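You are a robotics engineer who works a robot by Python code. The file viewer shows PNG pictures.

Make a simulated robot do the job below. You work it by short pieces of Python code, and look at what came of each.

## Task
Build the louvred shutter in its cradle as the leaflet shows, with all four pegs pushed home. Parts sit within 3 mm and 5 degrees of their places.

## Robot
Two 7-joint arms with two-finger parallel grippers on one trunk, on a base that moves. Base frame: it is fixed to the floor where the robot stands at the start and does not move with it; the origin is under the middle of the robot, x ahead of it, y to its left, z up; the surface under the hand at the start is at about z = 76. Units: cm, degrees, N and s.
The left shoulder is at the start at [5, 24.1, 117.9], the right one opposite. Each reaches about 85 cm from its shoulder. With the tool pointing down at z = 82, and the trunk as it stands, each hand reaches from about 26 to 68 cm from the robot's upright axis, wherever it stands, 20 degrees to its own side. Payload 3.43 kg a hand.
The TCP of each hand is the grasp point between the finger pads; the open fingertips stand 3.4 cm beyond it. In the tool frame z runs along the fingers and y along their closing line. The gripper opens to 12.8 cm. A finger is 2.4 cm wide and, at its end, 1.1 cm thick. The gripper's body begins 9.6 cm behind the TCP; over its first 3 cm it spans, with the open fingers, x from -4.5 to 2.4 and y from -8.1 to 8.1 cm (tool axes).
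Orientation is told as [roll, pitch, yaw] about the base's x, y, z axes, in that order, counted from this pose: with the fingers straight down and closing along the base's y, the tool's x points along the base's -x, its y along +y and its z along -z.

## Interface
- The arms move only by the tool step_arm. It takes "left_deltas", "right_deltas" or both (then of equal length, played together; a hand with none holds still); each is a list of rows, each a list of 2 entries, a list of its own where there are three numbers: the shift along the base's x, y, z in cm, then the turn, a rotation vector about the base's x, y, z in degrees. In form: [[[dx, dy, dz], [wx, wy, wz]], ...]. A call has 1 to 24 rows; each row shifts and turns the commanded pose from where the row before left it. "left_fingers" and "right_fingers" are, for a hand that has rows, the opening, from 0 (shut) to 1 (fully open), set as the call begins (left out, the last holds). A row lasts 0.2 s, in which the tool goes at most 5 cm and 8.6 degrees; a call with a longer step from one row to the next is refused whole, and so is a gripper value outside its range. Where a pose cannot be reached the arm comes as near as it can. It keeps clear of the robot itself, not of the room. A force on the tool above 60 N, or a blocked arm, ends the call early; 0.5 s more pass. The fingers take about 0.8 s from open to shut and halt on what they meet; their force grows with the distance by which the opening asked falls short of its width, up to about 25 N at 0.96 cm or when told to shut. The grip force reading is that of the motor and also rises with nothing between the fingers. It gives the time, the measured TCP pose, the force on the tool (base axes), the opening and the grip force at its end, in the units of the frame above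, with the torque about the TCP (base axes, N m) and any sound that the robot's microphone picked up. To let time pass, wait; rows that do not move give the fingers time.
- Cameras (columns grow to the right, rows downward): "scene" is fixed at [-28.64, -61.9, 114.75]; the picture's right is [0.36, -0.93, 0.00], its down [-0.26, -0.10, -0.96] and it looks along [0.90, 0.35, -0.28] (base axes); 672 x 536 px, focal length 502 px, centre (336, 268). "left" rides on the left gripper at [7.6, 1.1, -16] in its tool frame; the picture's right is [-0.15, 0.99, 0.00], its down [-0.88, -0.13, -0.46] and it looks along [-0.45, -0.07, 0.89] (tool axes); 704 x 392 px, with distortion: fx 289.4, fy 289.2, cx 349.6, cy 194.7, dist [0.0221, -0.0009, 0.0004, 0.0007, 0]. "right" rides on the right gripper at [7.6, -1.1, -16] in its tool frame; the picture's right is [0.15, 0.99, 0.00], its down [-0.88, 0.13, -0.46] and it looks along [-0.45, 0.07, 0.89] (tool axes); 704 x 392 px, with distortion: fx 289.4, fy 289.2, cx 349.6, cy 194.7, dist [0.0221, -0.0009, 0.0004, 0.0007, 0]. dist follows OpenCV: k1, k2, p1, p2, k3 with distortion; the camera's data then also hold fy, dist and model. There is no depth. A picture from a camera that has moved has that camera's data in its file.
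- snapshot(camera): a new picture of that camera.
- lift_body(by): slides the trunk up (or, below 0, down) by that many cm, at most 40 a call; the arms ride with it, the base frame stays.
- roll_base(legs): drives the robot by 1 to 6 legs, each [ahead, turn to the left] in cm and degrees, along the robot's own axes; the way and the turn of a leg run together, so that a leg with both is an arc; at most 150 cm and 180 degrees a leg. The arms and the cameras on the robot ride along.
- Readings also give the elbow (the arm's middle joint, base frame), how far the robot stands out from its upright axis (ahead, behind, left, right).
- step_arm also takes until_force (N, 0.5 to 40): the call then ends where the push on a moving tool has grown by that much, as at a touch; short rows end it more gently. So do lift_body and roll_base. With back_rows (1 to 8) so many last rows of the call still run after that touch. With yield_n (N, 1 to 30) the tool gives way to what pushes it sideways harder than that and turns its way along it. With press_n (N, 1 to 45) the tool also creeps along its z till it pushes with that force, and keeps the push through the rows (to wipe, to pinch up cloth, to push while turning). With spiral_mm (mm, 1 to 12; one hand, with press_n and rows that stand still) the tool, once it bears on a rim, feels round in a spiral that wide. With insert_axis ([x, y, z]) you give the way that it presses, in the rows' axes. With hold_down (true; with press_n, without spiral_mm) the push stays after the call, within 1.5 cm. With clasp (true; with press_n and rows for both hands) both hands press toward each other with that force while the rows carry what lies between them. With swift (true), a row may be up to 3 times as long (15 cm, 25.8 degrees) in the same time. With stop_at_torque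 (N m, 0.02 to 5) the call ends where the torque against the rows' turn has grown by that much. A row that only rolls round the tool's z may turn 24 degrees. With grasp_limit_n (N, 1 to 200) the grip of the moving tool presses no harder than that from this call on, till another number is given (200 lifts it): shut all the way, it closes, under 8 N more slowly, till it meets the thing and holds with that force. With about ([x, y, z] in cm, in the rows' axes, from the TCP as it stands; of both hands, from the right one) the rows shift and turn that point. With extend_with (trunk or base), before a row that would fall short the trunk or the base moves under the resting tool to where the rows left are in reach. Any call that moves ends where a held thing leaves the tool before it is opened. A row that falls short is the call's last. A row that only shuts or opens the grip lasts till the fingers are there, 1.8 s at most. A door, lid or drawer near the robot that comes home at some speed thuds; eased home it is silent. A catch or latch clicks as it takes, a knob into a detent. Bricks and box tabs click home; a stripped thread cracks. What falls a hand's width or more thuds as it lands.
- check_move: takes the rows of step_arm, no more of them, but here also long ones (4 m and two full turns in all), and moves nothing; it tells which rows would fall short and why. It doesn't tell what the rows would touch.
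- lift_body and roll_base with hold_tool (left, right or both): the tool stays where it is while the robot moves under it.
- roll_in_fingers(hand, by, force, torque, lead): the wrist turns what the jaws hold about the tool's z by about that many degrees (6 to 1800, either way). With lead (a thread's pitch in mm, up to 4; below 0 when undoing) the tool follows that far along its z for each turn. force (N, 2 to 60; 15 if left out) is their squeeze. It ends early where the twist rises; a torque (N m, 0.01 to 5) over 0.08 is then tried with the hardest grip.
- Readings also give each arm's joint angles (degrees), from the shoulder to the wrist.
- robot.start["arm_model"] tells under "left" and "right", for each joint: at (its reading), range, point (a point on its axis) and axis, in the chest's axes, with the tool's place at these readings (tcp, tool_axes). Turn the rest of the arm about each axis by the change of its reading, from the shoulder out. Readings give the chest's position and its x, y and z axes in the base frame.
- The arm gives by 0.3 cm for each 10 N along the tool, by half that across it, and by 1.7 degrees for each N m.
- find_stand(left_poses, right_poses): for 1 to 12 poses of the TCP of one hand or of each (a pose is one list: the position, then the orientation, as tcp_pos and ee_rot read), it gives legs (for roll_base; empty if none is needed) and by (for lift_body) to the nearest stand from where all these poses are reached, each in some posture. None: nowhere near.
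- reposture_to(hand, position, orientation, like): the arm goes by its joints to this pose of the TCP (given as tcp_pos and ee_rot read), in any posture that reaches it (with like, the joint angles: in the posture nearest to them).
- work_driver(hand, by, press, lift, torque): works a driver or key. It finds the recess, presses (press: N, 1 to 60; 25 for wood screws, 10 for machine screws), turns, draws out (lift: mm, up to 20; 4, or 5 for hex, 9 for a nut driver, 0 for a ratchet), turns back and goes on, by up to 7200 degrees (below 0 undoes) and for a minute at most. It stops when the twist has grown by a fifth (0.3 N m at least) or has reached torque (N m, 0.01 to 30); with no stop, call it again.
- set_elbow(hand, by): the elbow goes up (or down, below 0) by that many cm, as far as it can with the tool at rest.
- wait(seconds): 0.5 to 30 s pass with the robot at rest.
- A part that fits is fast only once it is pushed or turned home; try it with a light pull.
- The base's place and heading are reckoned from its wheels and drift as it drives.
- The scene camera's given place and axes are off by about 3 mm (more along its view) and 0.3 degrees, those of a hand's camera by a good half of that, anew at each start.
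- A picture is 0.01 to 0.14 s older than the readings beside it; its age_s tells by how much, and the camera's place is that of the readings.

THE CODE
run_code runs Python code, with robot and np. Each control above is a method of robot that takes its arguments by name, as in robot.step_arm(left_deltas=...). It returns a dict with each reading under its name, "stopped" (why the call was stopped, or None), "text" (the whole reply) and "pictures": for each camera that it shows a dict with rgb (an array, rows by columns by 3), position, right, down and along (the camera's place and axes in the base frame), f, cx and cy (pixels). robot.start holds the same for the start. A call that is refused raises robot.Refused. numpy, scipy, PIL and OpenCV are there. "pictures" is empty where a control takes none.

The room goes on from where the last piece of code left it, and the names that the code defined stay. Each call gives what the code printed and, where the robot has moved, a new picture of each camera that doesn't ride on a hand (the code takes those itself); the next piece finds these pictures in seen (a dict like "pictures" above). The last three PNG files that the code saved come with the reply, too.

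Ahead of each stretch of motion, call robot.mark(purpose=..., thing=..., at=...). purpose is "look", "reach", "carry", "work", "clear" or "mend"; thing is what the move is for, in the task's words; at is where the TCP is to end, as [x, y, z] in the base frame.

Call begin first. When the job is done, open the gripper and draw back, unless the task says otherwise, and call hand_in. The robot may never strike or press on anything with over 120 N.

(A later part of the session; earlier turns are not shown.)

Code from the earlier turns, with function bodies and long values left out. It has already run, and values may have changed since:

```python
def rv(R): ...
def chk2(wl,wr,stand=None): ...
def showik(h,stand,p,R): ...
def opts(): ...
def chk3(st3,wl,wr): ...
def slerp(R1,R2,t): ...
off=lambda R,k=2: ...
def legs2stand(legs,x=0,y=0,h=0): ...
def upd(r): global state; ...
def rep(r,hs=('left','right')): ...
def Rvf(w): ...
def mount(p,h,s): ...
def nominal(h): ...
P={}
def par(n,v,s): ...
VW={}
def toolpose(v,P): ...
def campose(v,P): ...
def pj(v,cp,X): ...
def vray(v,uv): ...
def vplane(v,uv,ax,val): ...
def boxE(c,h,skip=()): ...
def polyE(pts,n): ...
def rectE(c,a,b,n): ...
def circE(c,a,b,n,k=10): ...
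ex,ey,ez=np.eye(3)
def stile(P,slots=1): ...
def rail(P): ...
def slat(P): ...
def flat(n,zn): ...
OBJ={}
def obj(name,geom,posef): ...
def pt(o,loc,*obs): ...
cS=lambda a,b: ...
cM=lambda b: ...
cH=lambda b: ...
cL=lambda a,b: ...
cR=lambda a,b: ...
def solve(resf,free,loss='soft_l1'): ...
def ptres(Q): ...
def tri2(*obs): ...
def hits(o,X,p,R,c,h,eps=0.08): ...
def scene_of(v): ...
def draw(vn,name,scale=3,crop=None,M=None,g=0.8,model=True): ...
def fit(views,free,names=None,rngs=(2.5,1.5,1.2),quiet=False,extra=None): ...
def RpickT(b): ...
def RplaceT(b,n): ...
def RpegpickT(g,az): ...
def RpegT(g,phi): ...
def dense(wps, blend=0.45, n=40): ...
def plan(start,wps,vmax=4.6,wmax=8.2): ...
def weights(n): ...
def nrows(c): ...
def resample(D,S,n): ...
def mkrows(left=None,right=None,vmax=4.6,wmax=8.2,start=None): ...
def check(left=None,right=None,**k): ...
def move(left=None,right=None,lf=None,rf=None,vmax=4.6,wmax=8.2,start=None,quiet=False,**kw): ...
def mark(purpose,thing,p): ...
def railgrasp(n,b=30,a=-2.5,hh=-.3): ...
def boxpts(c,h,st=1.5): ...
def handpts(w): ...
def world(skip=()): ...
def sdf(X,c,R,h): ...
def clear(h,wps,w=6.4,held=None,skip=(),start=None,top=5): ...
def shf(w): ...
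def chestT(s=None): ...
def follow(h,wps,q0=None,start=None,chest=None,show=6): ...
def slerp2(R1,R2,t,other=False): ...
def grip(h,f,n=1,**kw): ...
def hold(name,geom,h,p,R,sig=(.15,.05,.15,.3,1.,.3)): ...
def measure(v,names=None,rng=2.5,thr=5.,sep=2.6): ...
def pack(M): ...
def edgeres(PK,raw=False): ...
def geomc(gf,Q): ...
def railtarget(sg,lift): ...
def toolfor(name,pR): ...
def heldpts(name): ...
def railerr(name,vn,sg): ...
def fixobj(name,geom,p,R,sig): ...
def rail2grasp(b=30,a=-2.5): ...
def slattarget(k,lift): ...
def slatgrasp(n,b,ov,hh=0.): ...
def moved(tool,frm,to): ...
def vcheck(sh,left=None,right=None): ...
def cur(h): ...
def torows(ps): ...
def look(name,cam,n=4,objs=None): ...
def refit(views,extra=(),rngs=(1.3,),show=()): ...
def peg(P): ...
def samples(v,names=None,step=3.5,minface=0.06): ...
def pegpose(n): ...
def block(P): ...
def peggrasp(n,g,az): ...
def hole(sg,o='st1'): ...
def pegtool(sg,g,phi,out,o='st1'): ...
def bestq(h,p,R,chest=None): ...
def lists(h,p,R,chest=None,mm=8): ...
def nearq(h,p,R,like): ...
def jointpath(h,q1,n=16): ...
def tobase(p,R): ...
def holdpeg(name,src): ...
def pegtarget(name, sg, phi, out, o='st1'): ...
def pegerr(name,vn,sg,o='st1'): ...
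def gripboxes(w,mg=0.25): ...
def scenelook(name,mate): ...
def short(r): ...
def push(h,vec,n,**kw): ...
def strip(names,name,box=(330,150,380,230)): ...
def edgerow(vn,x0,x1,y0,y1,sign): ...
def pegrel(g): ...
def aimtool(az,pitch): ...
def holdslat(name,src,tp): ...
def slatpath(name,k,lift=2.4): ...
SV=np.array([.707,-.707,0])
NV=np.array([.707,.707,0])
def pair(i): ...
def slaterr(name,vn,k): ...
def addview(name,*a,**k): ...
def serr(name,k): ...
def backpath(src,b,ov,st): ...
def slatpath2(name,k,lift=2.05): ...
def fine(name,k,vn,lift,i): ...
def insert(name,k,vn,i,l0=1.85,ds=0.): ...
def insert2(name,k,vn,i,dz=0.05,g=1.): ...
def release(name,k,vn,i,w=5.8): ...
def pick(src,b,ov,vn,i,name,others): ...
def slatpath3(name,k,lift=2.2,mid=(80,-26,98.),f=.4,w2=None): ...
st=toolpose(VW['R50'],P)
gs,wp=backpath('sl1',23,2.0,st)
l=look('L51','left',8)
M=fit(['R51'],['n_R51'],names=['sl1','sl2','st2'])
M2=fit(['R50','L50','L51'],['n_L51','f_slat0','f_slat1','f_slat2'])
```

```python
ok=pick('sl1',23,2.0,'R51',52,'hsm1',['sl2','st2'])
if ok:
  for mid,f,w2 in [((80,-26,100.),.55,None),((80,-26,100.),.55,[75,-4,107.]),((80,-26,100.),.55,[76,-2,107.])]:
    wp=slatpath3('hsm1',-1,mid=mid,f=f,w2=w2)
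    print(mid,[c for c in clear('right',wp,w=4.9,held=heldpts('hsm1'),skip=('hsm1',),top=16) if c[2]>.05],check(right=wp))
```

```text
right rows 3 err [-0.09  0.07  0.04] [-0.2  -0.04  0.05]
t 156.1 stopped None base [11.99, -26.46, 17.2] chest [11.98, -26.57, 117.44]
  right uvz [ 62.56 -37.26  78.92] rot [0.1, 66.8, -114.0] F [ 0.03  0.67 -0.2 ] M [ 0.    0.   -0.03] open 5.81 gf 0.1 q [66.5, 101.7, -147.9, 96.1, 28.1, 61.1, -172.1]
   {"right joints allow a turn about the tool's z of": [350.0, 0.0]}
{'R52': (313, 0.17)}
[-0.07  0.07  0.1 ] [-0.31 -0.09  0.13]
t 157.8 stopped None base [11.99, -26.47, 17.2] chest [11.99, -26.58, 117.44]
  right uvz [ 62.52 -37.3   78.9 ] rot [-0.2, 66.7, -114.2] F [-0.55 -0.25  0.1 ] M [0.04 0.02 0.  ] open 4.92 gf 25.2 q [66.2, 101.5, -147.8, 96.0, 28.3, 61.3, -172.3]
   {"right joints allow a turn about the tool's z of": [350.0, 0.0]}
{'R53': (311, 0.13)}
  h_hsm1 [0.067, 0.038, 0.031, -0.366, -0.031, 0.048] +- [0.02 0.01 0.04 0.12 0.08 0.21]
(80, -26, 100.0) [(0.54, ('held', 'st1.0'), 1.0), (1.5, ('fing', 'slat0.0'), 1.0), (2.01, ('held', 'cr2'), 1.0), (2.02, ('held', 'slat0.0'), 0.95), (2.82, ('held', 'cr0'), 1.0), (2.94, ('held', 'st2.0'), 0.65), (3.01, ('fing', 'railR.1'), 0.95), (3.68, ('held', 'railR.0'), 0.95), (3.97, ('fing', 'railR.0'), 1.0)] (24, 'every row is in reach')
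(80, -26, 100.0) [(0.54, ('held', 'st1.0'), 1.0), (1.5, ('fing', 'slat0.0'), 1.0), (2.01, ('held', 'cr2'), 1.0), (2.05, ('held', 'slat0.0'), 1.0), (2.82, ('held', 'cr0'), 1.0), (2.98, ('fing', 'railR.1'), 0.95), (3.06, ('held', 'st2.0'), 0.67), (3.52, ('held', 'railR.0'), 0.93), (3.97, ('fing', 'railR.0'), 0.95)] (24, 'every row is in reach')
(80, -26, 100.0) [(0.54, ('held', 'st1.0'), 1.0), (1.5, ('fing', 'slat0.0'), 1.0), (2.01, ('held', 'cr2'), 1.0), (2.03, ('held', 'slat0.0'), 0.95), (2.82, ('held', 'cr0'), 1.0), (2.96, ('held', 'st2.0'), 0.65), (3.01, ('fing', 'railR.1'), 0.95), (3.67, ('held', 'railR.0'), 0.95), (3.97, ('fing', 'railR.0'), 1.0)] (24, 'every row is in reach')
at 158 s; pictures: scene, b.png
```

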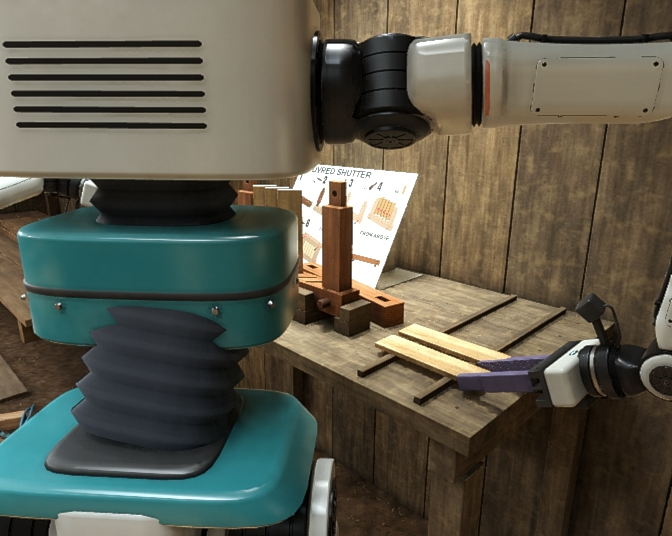

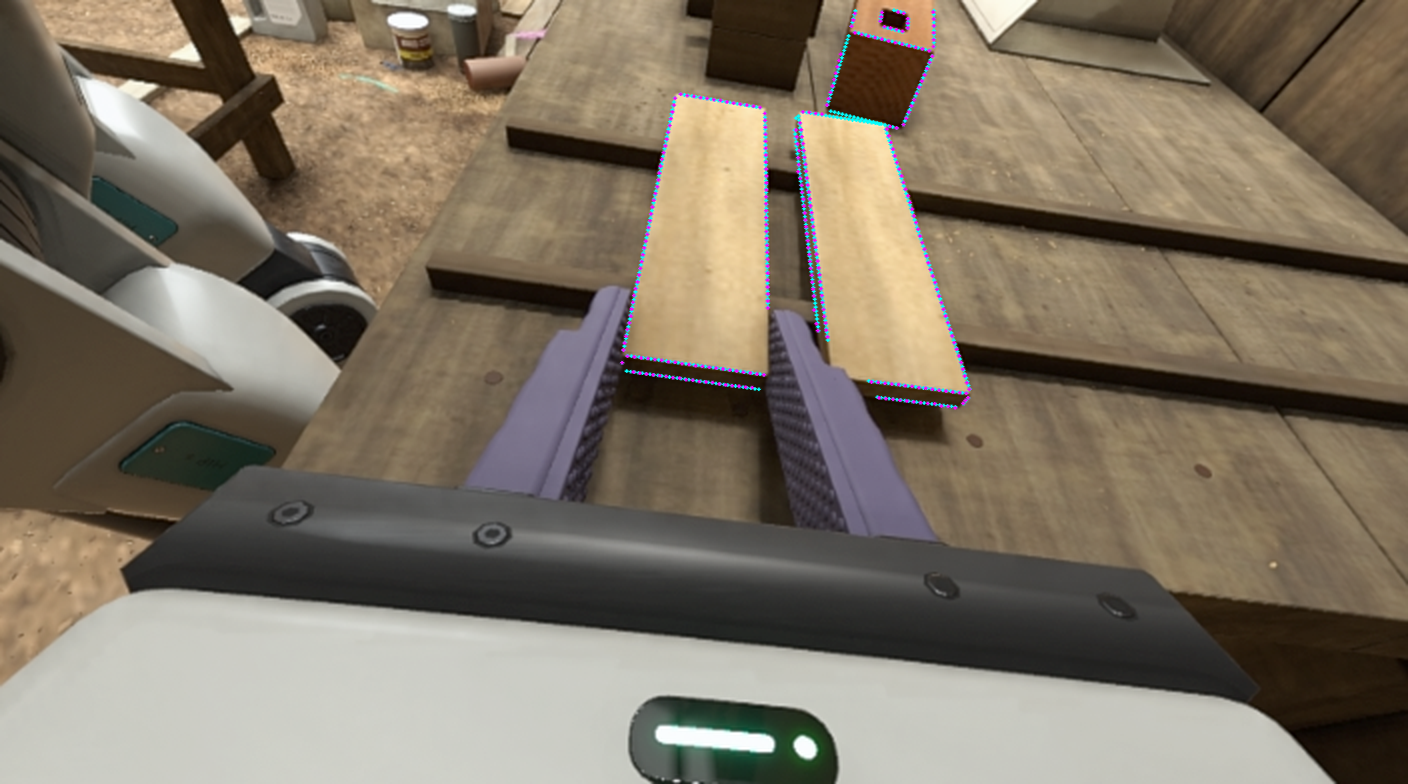

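```python
mark('carry','slat',toolfor('hsm1',slattarget(-1,0))[0])
wp=slatpath3('hsm1',-1,2.15,mid=(80,-26,100.),f=.55,w2=[76,-2,107.])
r=move(right=wp,start={'right':toolpose(VW['R53'],P)})
vs=pair(54)
M=fit(vs,['n_R54','n_L54','h_hsm1'])
print(slaterr('hsm1','R54',-1))
draw('L54','a.png',scale=5,crop=(270,10,430,230),M=M);draw('R54','b.png',scale=5,crop=(270,0,450,230),M=M)
```

```text
right rows 24 err [ 0.23  0.3  -0.08] [0.55 0.39 0.06]
t 163.0 stopped None base [12.0, -26.47, 17.2] chest [11.98, -26.57, 117.4]
  right uvz [ 63.85   5.95 104.43] rot [0.3, -23.4, 20.9] F [-0.32  0.95 -0.3 ] M [0.   0.02 0.01] open 4.92 gf 24.4 q [88.6, 30.2, -71.8, 111.8, -107.8, 100.7, -106.8]
   {"right joints allow a turn about the tool's z of": [280.0, -60.0]}
{'R54': (665, 0.18), 'L54': (789, 0.19)}
  h_hsm1 [0.131, 0.025, -0.071, -0.384, -0.205, -0.014] +- [0.01 0.01 0.03 0.13 0.07 0.2 ]
{'bottom': array([-0.17,  0.35,  2.15]), 'top': array([0.03, 0.29, 2.15]), 'rot': array([0.18, 0.59, 0.08])}
at 163 s; pictures: scene, a.png, b.png
```

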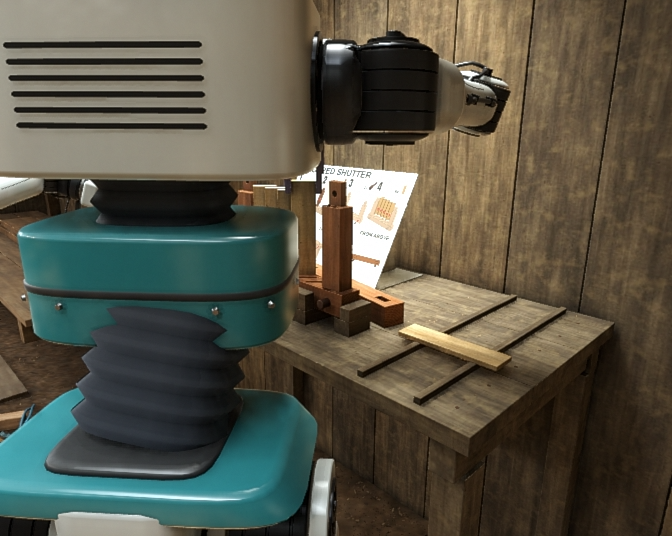

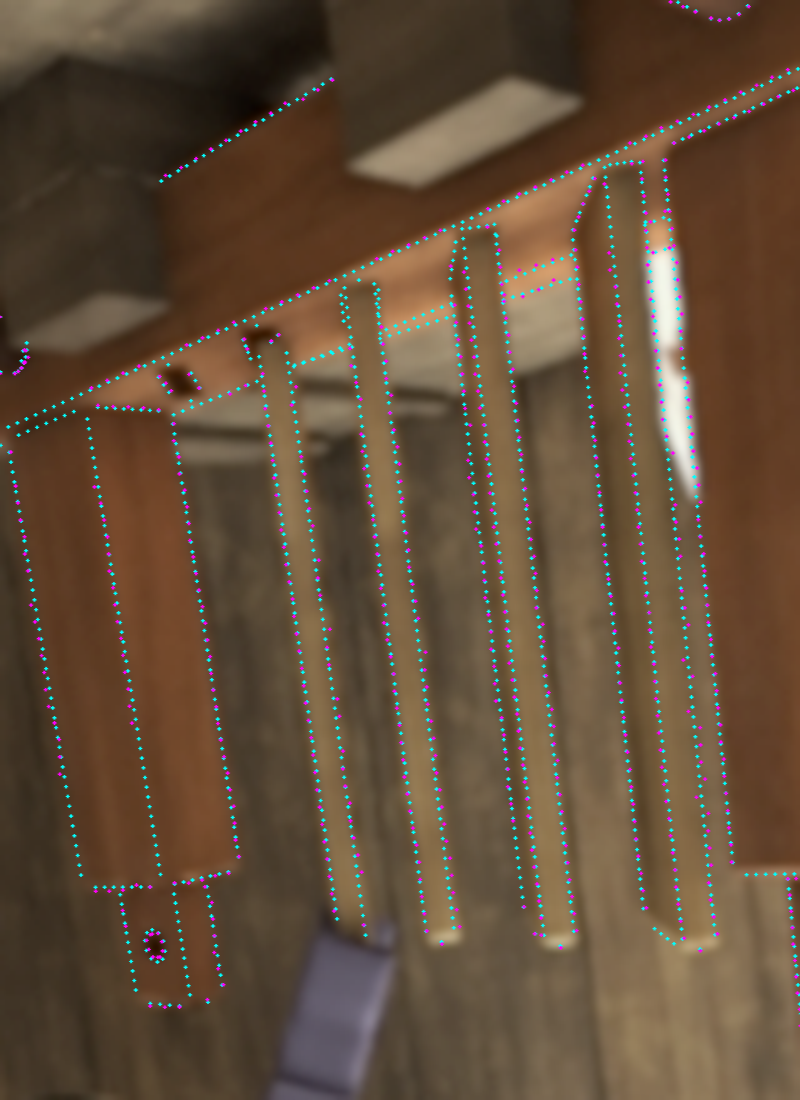

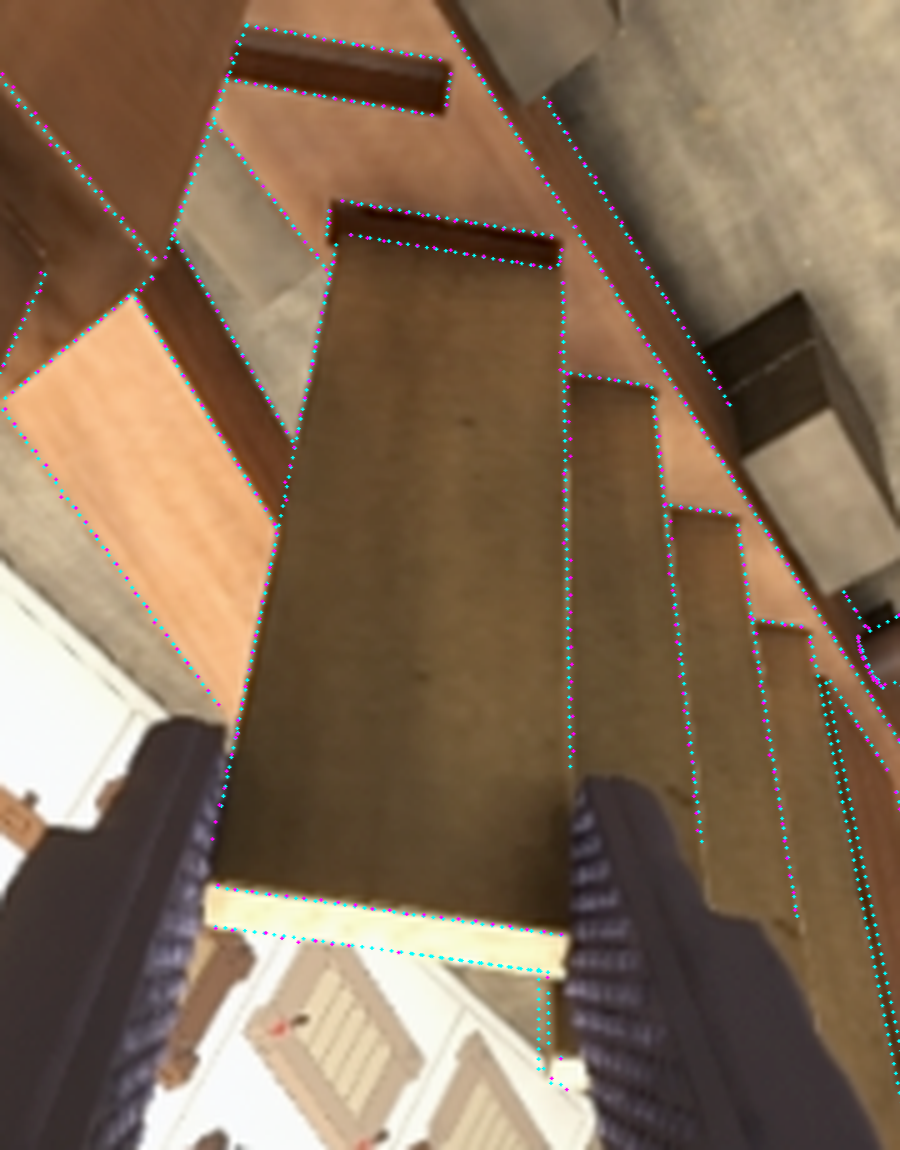

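```python
def fine2(name,k,vn,lift,i,gr=.5,g=.9):
    st=toolpose(VW[vn],P);e=slaterr(name,vn,k);p,R=OBJ[name]['pose'](P,VW[vn]);bt=p+R[:,1]*P['sl_dim'][1]/2
    Rd=Rvf(-gr*(e['rot'][0]*SV+e['rot'][1]*NV+e['rot'][2]*ez));b=e['bottom']
    tg=(bt-g*(b[0]*SV+b[1]*NV)+ez*(lift-b[2])+Rd@(st[0]-bt),Rd@st[1])
    move(right=[tg],start={'right':st})
    vs=pair(i);M=fit([vn,'L'+vn[1:]]+vs,['n_'+vn,'n_L'+vn[1:],'n_'+vs[0],'n_'+vs[1],'h_'+name]);print(slaterr(name,vs[0],k));return M
M=fine2('hsm1',-1,'R54',1.95,55)
```

```text
right rows 1 err [-0.16 -0.05 -0.02] [-0.41  0.01  0.  ]
t 163.6 stopped None base [11.99, -26.46, 17.2] chest [11.99, -26.58, 117.4]
  right uvz [ 63.59   5.62 104.23] rot [-0.4, -22.9, 21.1] F [-0.64  0.7  -0.4 ] M [ 0.01  0.03 -0.04] open 4.92 gf 24.9 q [88.6, 30.0, -72.0, 112.0, -107.5, 101.3, -106.6]
   {"right joints allow a turn about the tool's z of": [280.0, -60.0]}
{'R54': (661, 0.19), 'L54': (789, 0.19), 'R55': (617, 0.17), 'L55': (776, 0.19)}
  h_hsm1 [0.141, 0.03, -0.094, -0.363, -0.245, 0.079] +- [0.01 0.01 0.02 0.11 0.06 0.17]
{'bottom': array([ 0.04, -0.18,  1.95]), 'top': array([ 0.06, -0.12,  1.95]), 'rot': array([-0.17,  0.06, -0.  ])}
at 164 s; pictures: scene
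```

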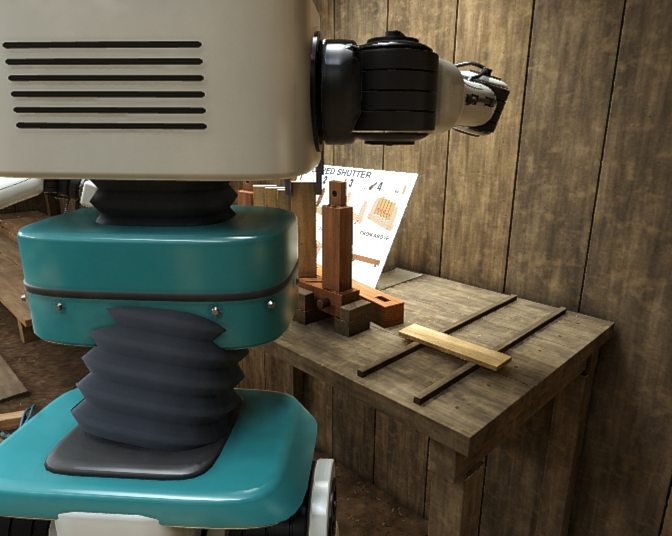

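```python
M=insert2('hsm1',-1,'R55',56,-0.03,0.9)
draw('R56','b.png',scale=5,crop=(270,0,450,230),M=M)
```

```text
right rows 10 err [-0.14 -0.13  0.28] [-0.09  0.05 -0.05]
t 166.1 stopped stopped in row 10 (right hand): the force on the tool changed by as much as was asked; the commanded pose now lies on the row's line, as far along as the tool got base [12.0, -26.47, 17.2] chest [11.98, -26.58, 117.4]
  right uvz [ 63.61   5.63 102.26] rot [-0.4, -22.8, 21.1] F [-0.21  0.46  0.3 ] M [ 0.02 -0.01  0.01] open 4.92 gf 24.7 q [86.7, 30.3, -73.6, 112.7, -109.8, 99.5, -106.1]
   {"right joints allow a turn about the tool's z of": [280.0, -70.0], 'stopped in row 10 (right hand)': "the force on the tool changed by as much as was asked; the commanded pose now lies on the row's line, as far along as the tool got"}
{'R56': (687, 0.18), 'L56': (766, 0.2)}
  h_hsm1 [0.13, 0.023, -0.065, -0.382, -0.155, 0.214] +- [0.02 0.01 0.03 0.14 0.17 0.22]
{'bottom': array([-0.05, -0.07, -0.02]), 'top': array([ 0.  ,  0.04, -0.02]), 'rot': array([-0.33,  0.16, -0.11])}
at 166 s; pictures: scene, b.png
```

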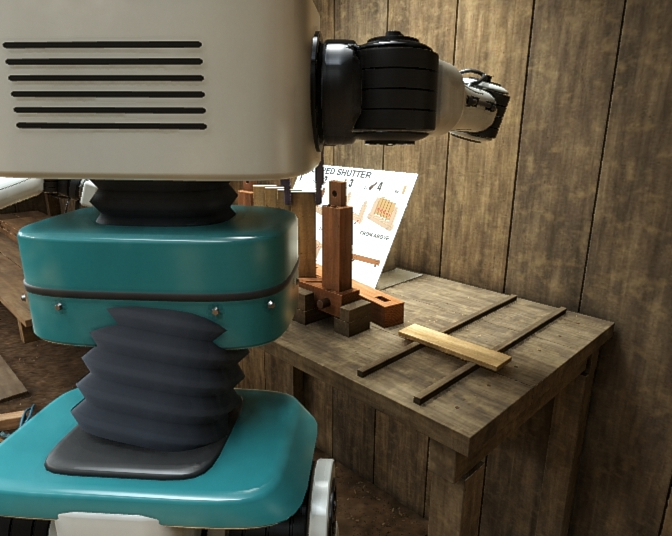

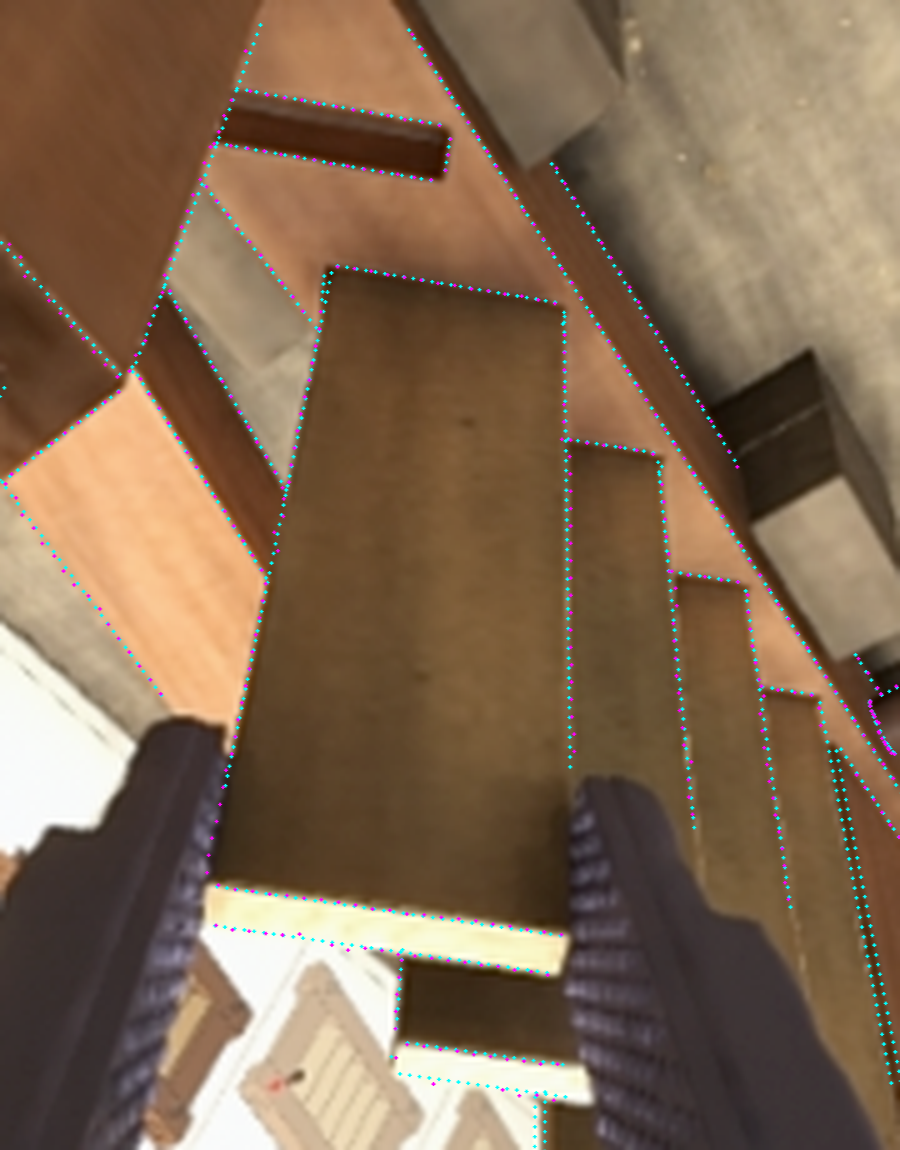

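```python
st=toolpose(VW['R56'],P)
move(right=[(st[0]+.09*SV+.05*NV+[0,0,.03],st[1])],start={'right':st})
vs=pair(57);M=fit(vs,['n_R57','n_L57','h_hsm1']);print(slaterr('hsm1','R57',-1))
```

```text
right rows 1 err [-0.12 -0.08  0.07] [ 0.14  0.04 -0.08]
t 166.6 stopped None base [11.99, -26.46, 17.2] chest [11.98, -26.58, 117.4]
  right uvz [ 63.69   5.66 102.39] rot [-0.2, -22.9, 21.0] F [0.64 0.29 0.1 ] M [ 0.04 -0.01  0.05] open 4.92 gf 24.5 q [86.7, 30.6, -73.6, 112.8, -109.7, 99.4, -106.2]
   {"right joints allow a turn about the tool's z of": [280.0, -70.0]}
{'R57': (684, 0.18), 'L57': (754, 0.18)}
  h_hsm1 [0.13, 0.035, -0.065, -0.302, -0.135, 0.199] +- [0.02 0.02 0.04 0.15 0.17 0.22]
{'bottom': array([ 0.02, -0.07, -0.02]), 'top': array([ 0.08,  0.05, -0.02]), 'rot': array([-0.36,  0.17, -0.1 ])}
at 167 s; pictures: scene
```

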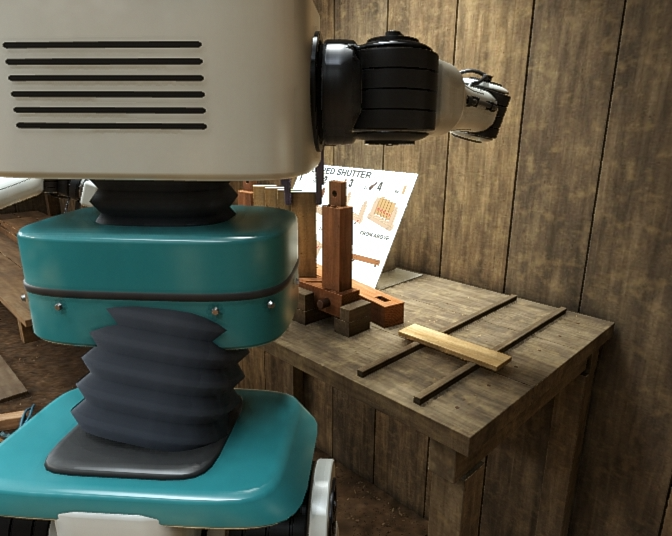

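```python
st=toolpose(VW['R57'],P)
move(right=[(st[0]+.01*SV+.07*NV+[0,0,.03],st[1])],start={'right':st})
vs=pair(58);M=fit(vs,['n_R58','n_L58','h_hsm1']);print(slaterr('hsm1','R58',-1))
```

```text
right rows 1 err [-0.15 -0.09  0.07] [ 0.08 -0.03 -0.11]
t 166.9 stopped None base [11.99, -26.47, 17.2] chest [11.98, -26.57, 117.4]
  right uvz [ 63.69   5.66 102.39] rot [-0.2, -22.9, 21.0] F [-0.95 -0.32  0.7 ] M [ 0.01 -0.    0.01] open 4.92 gf 24.8 q [86.6, 30.6, -73.5, 112.8, -109.8, 99.4, -106.2]
   {"right joints allow a turn about the tool's z of": [280.0, -70.0]}
{'R58': (690, 0.18), 'L58': (771, 0.2)}
  h_hsm1 [0.134, 0.023, -0.069, -0.383, -0.121, 0.221] +- [0.02 0.01 0.04 0.14 0.17 0.21]
{'bottom': array([ 0.01, -0.07, -0.03]), 'top': array([ 0.1 ,  0.05, -0.03]), 'rot': array([-0.37,  0.28, -0.07])}
at 167 s; pictures: scene
```

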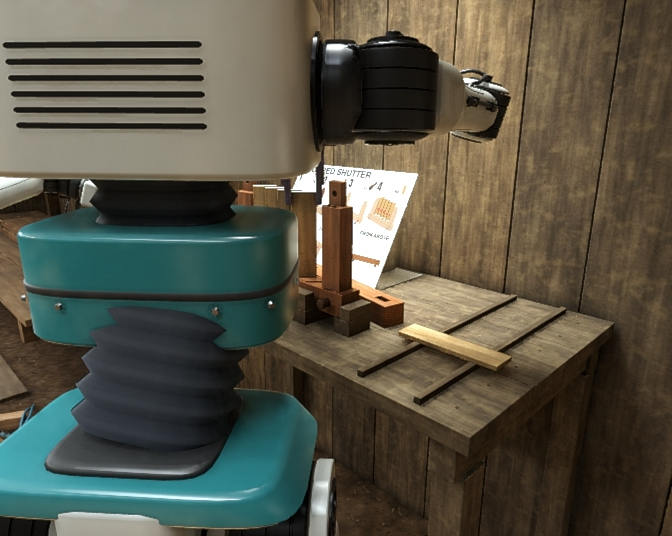

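```python
st=toolpose(VW['R58'],P)
move(right=[(st[0]+.08*NV+[0,0,.03],st[1])],start={'right':st})
vs=pair(59);M=fit(vs,['n_R59','n_L59','h_hsm1']);print(slaterr('hsm1','R59',-1))
```

```text
right rows 1 err [-0.13 -0.09  0.11] [-0.14  0.03  0.04]
t 167.4 stopped None base [11.99, -26.47, 17.2] chest [11.98, -26.57, 117.4]
  right uvz [ 63.72   5.67 102.42] rot [-0.3, -22.7, 21.2] F [0.19 0.31 0.9 ] M [-0.05  0.1   0.03] open 4.92 gf 25.3 q [86.7, 30.5, -73.5, 112.4, -109.6, 99.4, -106.5]
   {"right joints allow a turn about the tool's z of": [280.0, -70.0]}
{'R59': (678, 0.18), 'L59': (765, 0.18)}
  h_hsm1 [0.125, 0.036, -0.055, -0.296, -0.164, 0.214] +- [0.02 0.02 0.03 0.15 0.17 0.21]
{'bottom': array([ 0.03, -0.05, -0.02]), 'top': array([ 0.08,  0.13, -0.02]), 'rot': array([-0.52,  0.16, -0.15])}
at 167 s; pictures: scene
```

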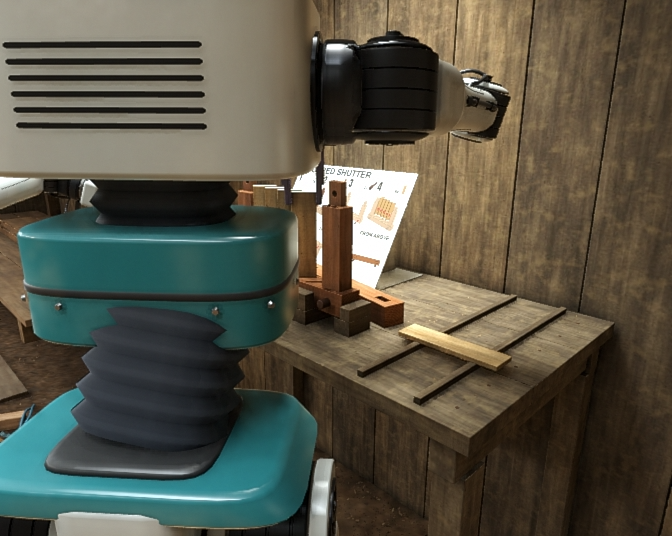

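```python
st=toolpose(VW['R59'],P)
move(right=[(st[0]+[0,0,.1],st[1])],start={'right':st})
vs=pair(60);M=fit(vs,['n_R60','n_L60','h_hsm1']);print(slaterr('hsm1','R60',-1))
```

```text
right rows 1 err [-0.04 -0.1   0.03] [ 0.09 -0.15 -0.02]
t 168.1 stopped None base [12.0, -26.47, 17.2] chest [11.99, -26.58, 117.4]
  right uvz [ 63.79   5.65 102.43] rot [-0.3, -22.8, 21.1] F [ 0.47 -0.55 -0.5 ] M [-0.03 -0.   -0.02] open 4.92 gf 24.7 q [86.8, 30.5, -73.5, 112.5, -109.5, 99.5, -106.4]
   {"right joints allow a turn about the tool's z of": [280.0, -70.0]}
{'R60': (683, 0.2), 'L60': (778, 0.19)}
  h_hsm1 [0.138, 0.028, -0.083, -0.352, -0.143, 0.186] +- [0.02 0.01 0.03 0.15 0.17 0.21]
{'bottom': array([ 0.04, -0.03,  0.06]), 'top': array([0.11, 0.14, 0.06]), 'rot': array([-0.5 ,  0.2 , -0.07])}
at 168 s; pictures: scene
```

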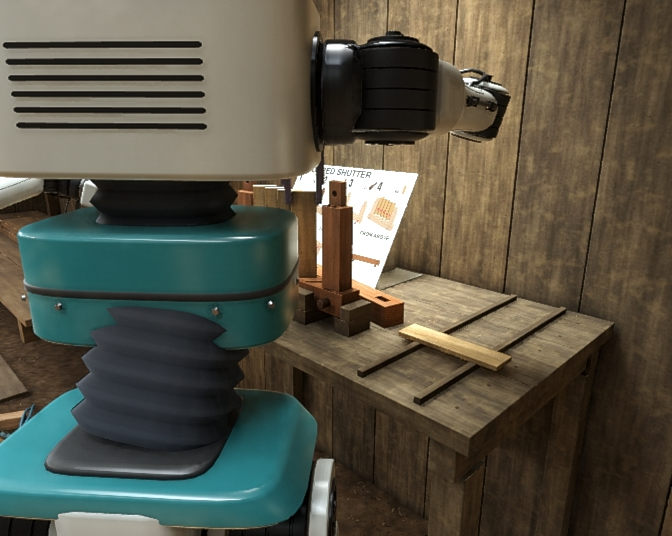

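```python
M=release('hsm1',-1,'R60',61)
draw('L61','a.png',scale=5,crop=(270,10,430,230),M=M)
st=toolpose(VW['R61'],P)
for b,ov in((0,1.3),(3,1.3),(5,1.3),(3,1.5)):
    gs,wp=backpath('sl2',b,ov,st)
    pl=moved(gs,OBJ['sl2']['pose'](P),slattarget(-2,0))
    print(b,pl[0],check(right=wp+[gs])[1][:120],check(right=[(st[0]+[0,0,4],st[1]),pl])[1][:100])
    print('   ',clear('right',[(pl[0]+[0,0,4],pl[1])],w=5.6,start=pl,top=4),clear('right',[(gs[0]+[0,0,4],gs[1])],w=5.8,start=gs,top=6))
```

```text
[(1.11, ('fing', 'slat0.0'), 0.33), (2.23, ('fing', 'railR.1'), 0.0), (3.13, ('fing', 'railR.0'), 0.0)]
t 168.8 stopped None base [11.99, -26.47, 17.2] chest [11.99, -26.58, 117.4]
  right uvz [ 63.79   5.65 102.45] rot [-0.3, -22.8, 21.1] F [-0.79  0.3   0.2 ] M [ 0.02 -0.01  0.02] open 5.8 gf 0.0 q [86.8, 30.5, -73.5, 112.5, -109.5, 99.5, -106.4]
   {"right joints allow a turn about the tool's z of": [280.0, -70.0]}
{'R61': (690, 0.2), 'L61': (761, 0.19)}
  f_slat-1 [-0.018, -0.092, 0.006, 0.332, -0.064, -0.026] +- [0.01 0.02 0.02 0.13 0.11 0.35]
{'bottom': array([ 0.02, -0.03,  0.01]), 'top': array([ 0.08, -0.12,  0.01]), 'rot': array([ 0.28,  0.19, -0.03])}
0 [ 64.63   2.45 103.35] every row is in reach every row is in reach
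    [(0.42, ('fing', 'railR.0'), 0.0), (0.9, ('fing', 'railR.1'), 0.0), (1.2, ('fing', 'slat-1.0'), 0.33), (4.16, ('fing', 'slat0.0'), 0.33)] [(0.35, ('fing', 'table'), 0.0), (0.44, ('fing', 'sl2.0'), 0.42), (2.37, ('fing', 'run1'), 0.25), (6.17, ('body', 'table'), 0.75), (11.7, ('body', 'sl2.0'), 0.83), (13.12, ('fing', 'run2'), 0.25)]
3 [ 64.5    2.32 103.35] every row is in reach every row is in reach
    [(0.36, ('fing', 'railR.0'), 0.0), (0.7, ('fing', 'railR.1'), 0.0), (1.2, ('fing', 'slat-1.0'), 0.17), (4.16, ('fing', 'slat0.0'), 0.33)] [(0.36, ('fing', 'table'), 0.0), (0.44, ('fing', 'sl2.0'), 0.42), (2.38, ('fing', 'run1'), 0.0), (6.26, ('body', 'table'), 0.0), (11.7, ('body', 'sl2.0'), 0.08), (13.12, ('fing', 'run2'), 0.0)]
5 [ 64.42   2.24 103.34] every row is in reach every row is in reach
    [(0.32, ('fing', 'railR.0'), 0.0), (0.55, ('fing', 'railR.1'), 0.0), (1.2, ('fing', 'slat-1.0'), 0.25), (4.16, ('fing', 'slat0.0'), 0.17)] [(0.36, ('fing', 'table'), 0.0), (0.44, ('fing', 'sl2.0'), 0.42), (2.39, ('fing', 'run1'), 0.0), (6.34, ('body', 'table'), 0.0), (11.68, ('body', 'sl2.0'), 0.0), (13.1, ('fing', 'run2'), 0.0)]
3 [ 64.5    2.32 103.15] every row is in reach every row is in reach
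    [(0.16, ('fing', 'railR.0'), 0.0), (0.67, ('fing', 'railR.1'), 0.0), (1.2, ('fing', 'slat-1.0'), 0.17), (4.16, ('fing', 'slat0.0'), 0.33)] [(0.36, ('fing', 'table'), 0.0), (0.44, ('fing', 'sl2.0'), 0.42), (2.19, ('fing', 'run1'), 0.0), (6.06, ('body', 'table'), 0.0), (11.5, ('body', 'sl2.0'), 0.08), (12.92, ('fing', 'run2'), 0.0)]
at 169 s; pictures: scene, a.png
```

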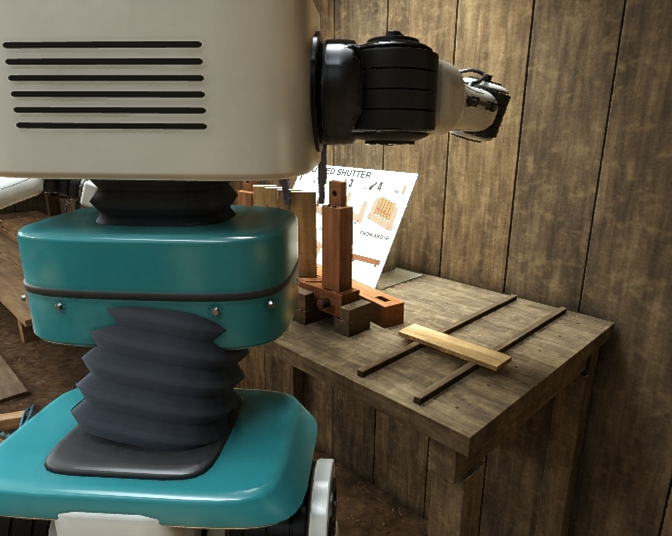

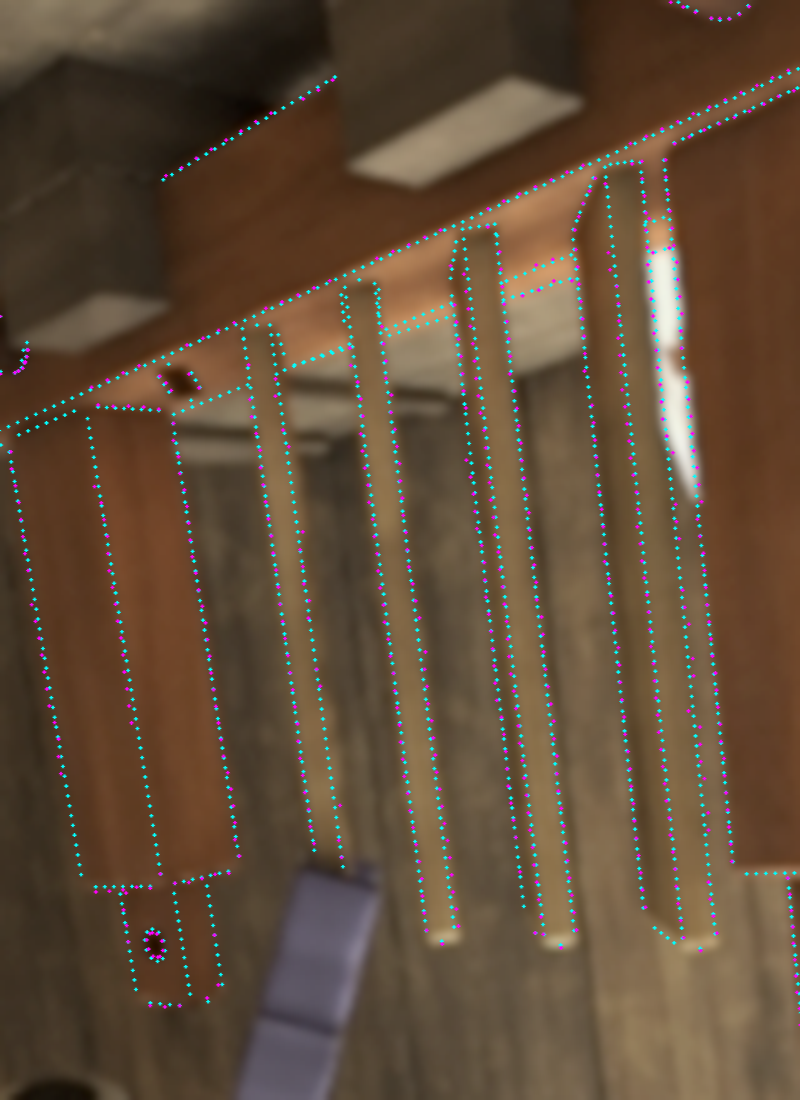

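```python
gs,wp=backpath('sl2',4,1.35,st)
print(clear('right',wp,w=5.8,start=st,top=6),check(right=wp+[gs]))
mark('reach','slat',gs[0])
r=move(right=wp,start={'right':st})
v=look('R62','right');l=look('L62','left',8);l['mate']='R62'
M=fit(['R62'],['n_R62'],names=['sl2','st2','st1','railR'])
print(P['n_R62'])
M2=fit(['R61','L61','L62'],['n_L62','f_slat-1'])
print(serr('slat-1',-1))
draw('R62','b.png',scale=2,M=M);draw('L62','a.png',scale=5,crop=(270,10,430,230),M=M2)
```

```text
[(0.26, ('fing', 'slat-1.0'), 0.02), (1.11, ('fing', 'slat0.0'), 0.02), (2.04, ('fing', 'sl2.0'), 1.0), (2.24, ('fing', 'railR.1'), 0.0), (3.14, ('fing', 'railR.0'), 0.0), (3.86, ('fing', 'table'), 1.0)] (25, 'every row is in reach')
right rows 24 err [-0.2  -0.15 -0.03] [ 0.01 -0.18  0.17]
t 174.0 stopped None base [12.0, -26.47, 17.2] chest [12.01, -26.54, 117.12]
  right uvz [ 69.58 -39.97  81.26] rot [2.6, 86.0, -110.5] F [ 0.64  0.29 -0.2 ] M [ 0.02 -0.02  0.  ] open 5.8 gf 0.1 q [29.5, 81.3, -123.2, 65.8, 46.4, 99.9, -170.6]
   {"right joints allow a turn about the tool's z of": [340.0, 0.0]}
{'R62': (190, 0.18)}
[ 0.06  0.03 -0.05 -0.03 -0.02  0.04]
{'R61': (688, 0.2), 'L61': (764, 0.19), 'L62': (800, 0.19)}
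  f_slat-1 [-0.021, -0.096, -0.019, 0.173, 0.077, -0.304] +- [0.01 0.02 0.02 0.11 0.09 0.34]
{'bottom': array([ 0.02, -0.07, -0.02]), 'top': array([ 0.08, -0.09, -0.02]), 'rot': array([ 0.07,  0.18, -0.3 ])}
at 174 s; pictures: scene, b.png, a.png
```

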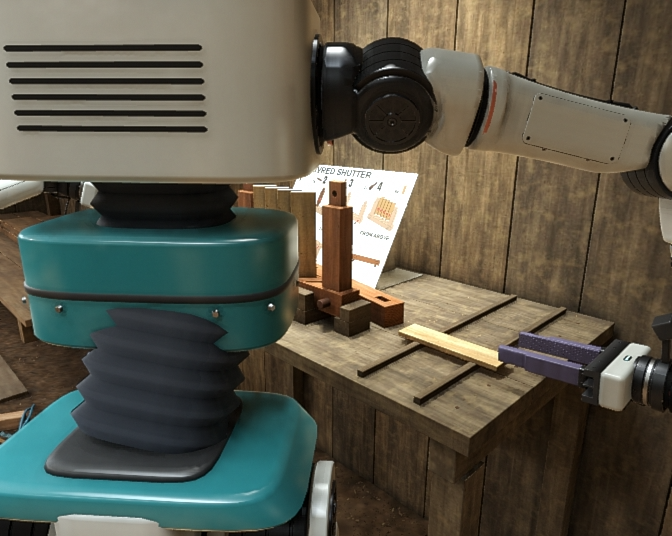

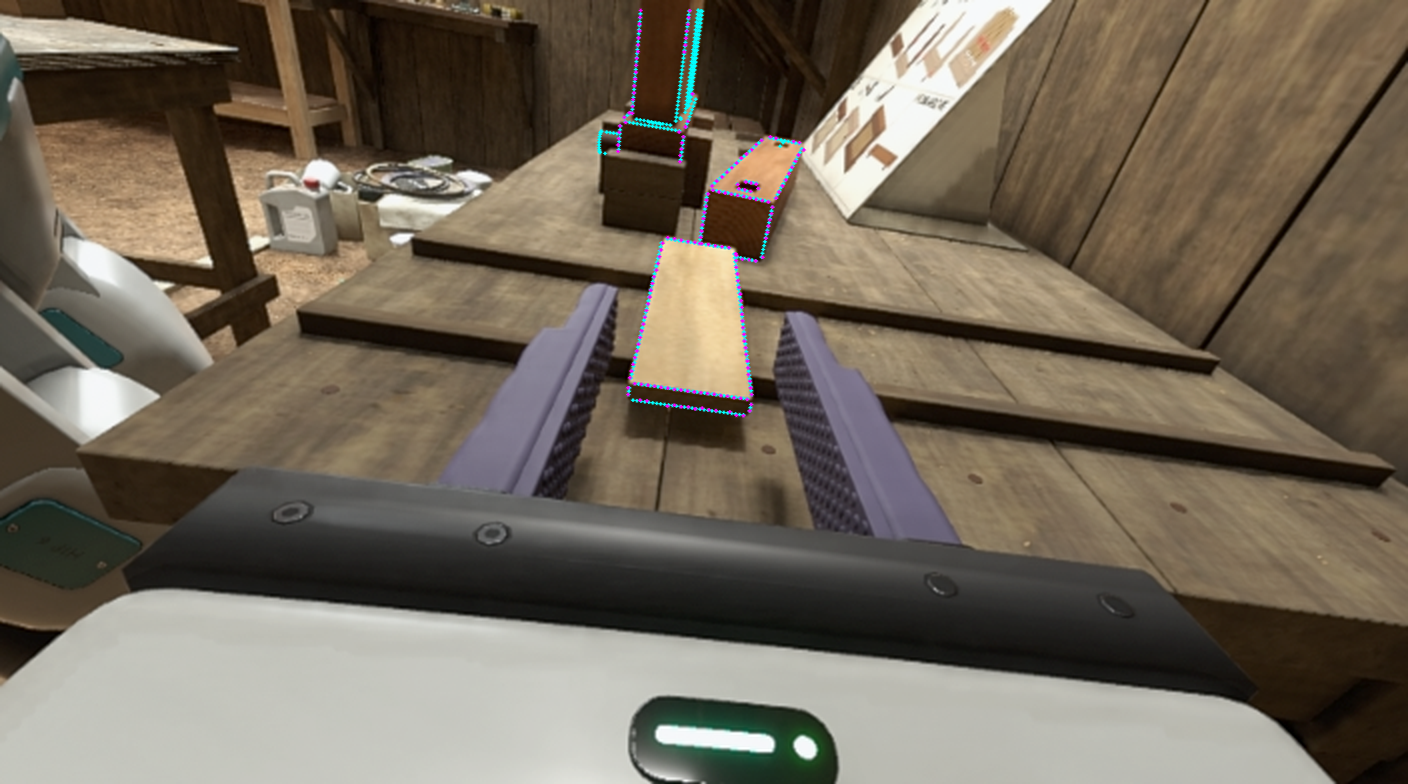

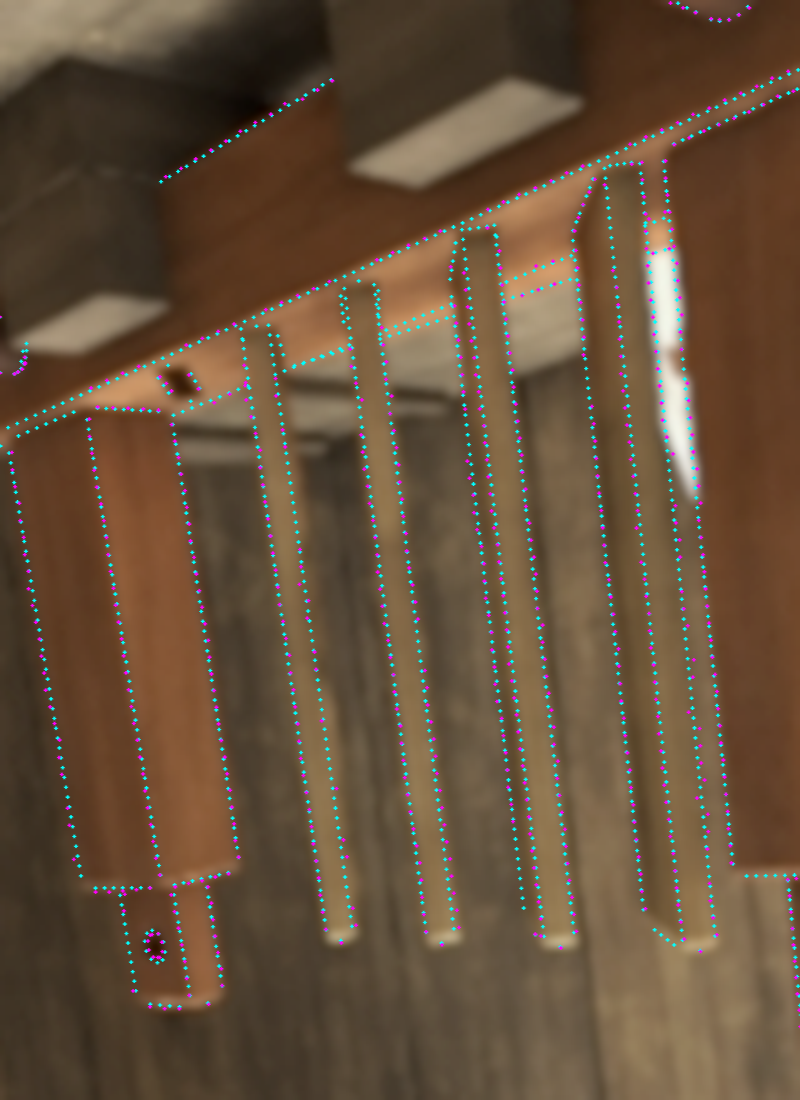

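```python
st=toolpose(VW['R62'],P);gs=slatgrasp('sl2',4,1.35,-.05);print(check(right=[(gs[0]+[0,-.6,1.5],gs[1]),gs],start={'right':st},vmax=2.))
def pick(src,b,ov,vn,i,name,others,hh=-.05):
    st=toolpose(VW[vn],P);gs=slatgrasp(src,b,ov,hh);wp=[(gs[0]+[0,-.6,1.5],gs[1]),gs]
    r=move(right=wp,start={'right':st},vmax=2.)
    v=look('R%d'%i,'right');M=fit([v['name']],['n_'+v['name']],names=others+[src]);tp=toolpose(v,P)
    d=tp[0]-gs[0];print(d,rv(tp[1]@gs[1].T))
    if r['stopped'] or np.abs(d).max()>.25: draw(v['name'],'b.png',scale=2,M=M);return False
    grip('right',0);holdslat(name,src,tp)
    v=look('R%d'%(i+1),'right');M=fit([v['name']],['n_'+v['name'],'h_'+name],names=others+[name]);draw(v['name'],'b.png',scale=2,M=M);return True
ok=pick('sl2',4,1.35,'R62',63,'hsm2',['st2','st1','railR'],hh=0.)
```

```text
(3, 'every row is in reach')
right rows 2 err [-0.09 -0.07  0.12] [-0.2   0.09  0.26]
t 174.8 stopped None base [11.99, -26.47, 17.2] chest [12.11, -26.56, 117.75]
  right uvz [ 69.69 -37.89  77.96] rot [-1.3, 85.8, -114.3] F [-0.5  -0.12  0.1 ] M [ 0.03  0.   -0.04] open 5.8 gf 0.1 q [22.8, 74.2, -116.3, 59.6, 48.0, 98.4, -169.9]
   {"right joints allow a turn about the tool's z of": [340.0, 0.0]}
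{'R63': (168, 0.2)}
[0.02 0.01 0.11] [-0.25  0.12  0.37]
t 175.9 stopped None base [11.99, -26.46, 17.2] chest [12.11, -26.55, 117.75]
  right uvz [ 69.72 -37.91  77.98] rot [-0.8, 85.5, -114.0] F [ 0.08 -0.18 -0.3 ] M [-0.05  0.01  0.04] open 4.9 gf 25.2 q [22.6, 74.3, -116.2, 59.8, 48.2, 98.3, -170.0]
   {"right joints allow a turn about the tool's z of": [340.0, 0.0]}
{'R64': (158, 0.13)}
  h_hsm2 [-0.018, 0.007, 0.038, -0.067, 0.169, 0.027] +- [0.02 0.02 0.05 0.1  0.06 0.21]
at 176 s; pictures: scene, b.png
```

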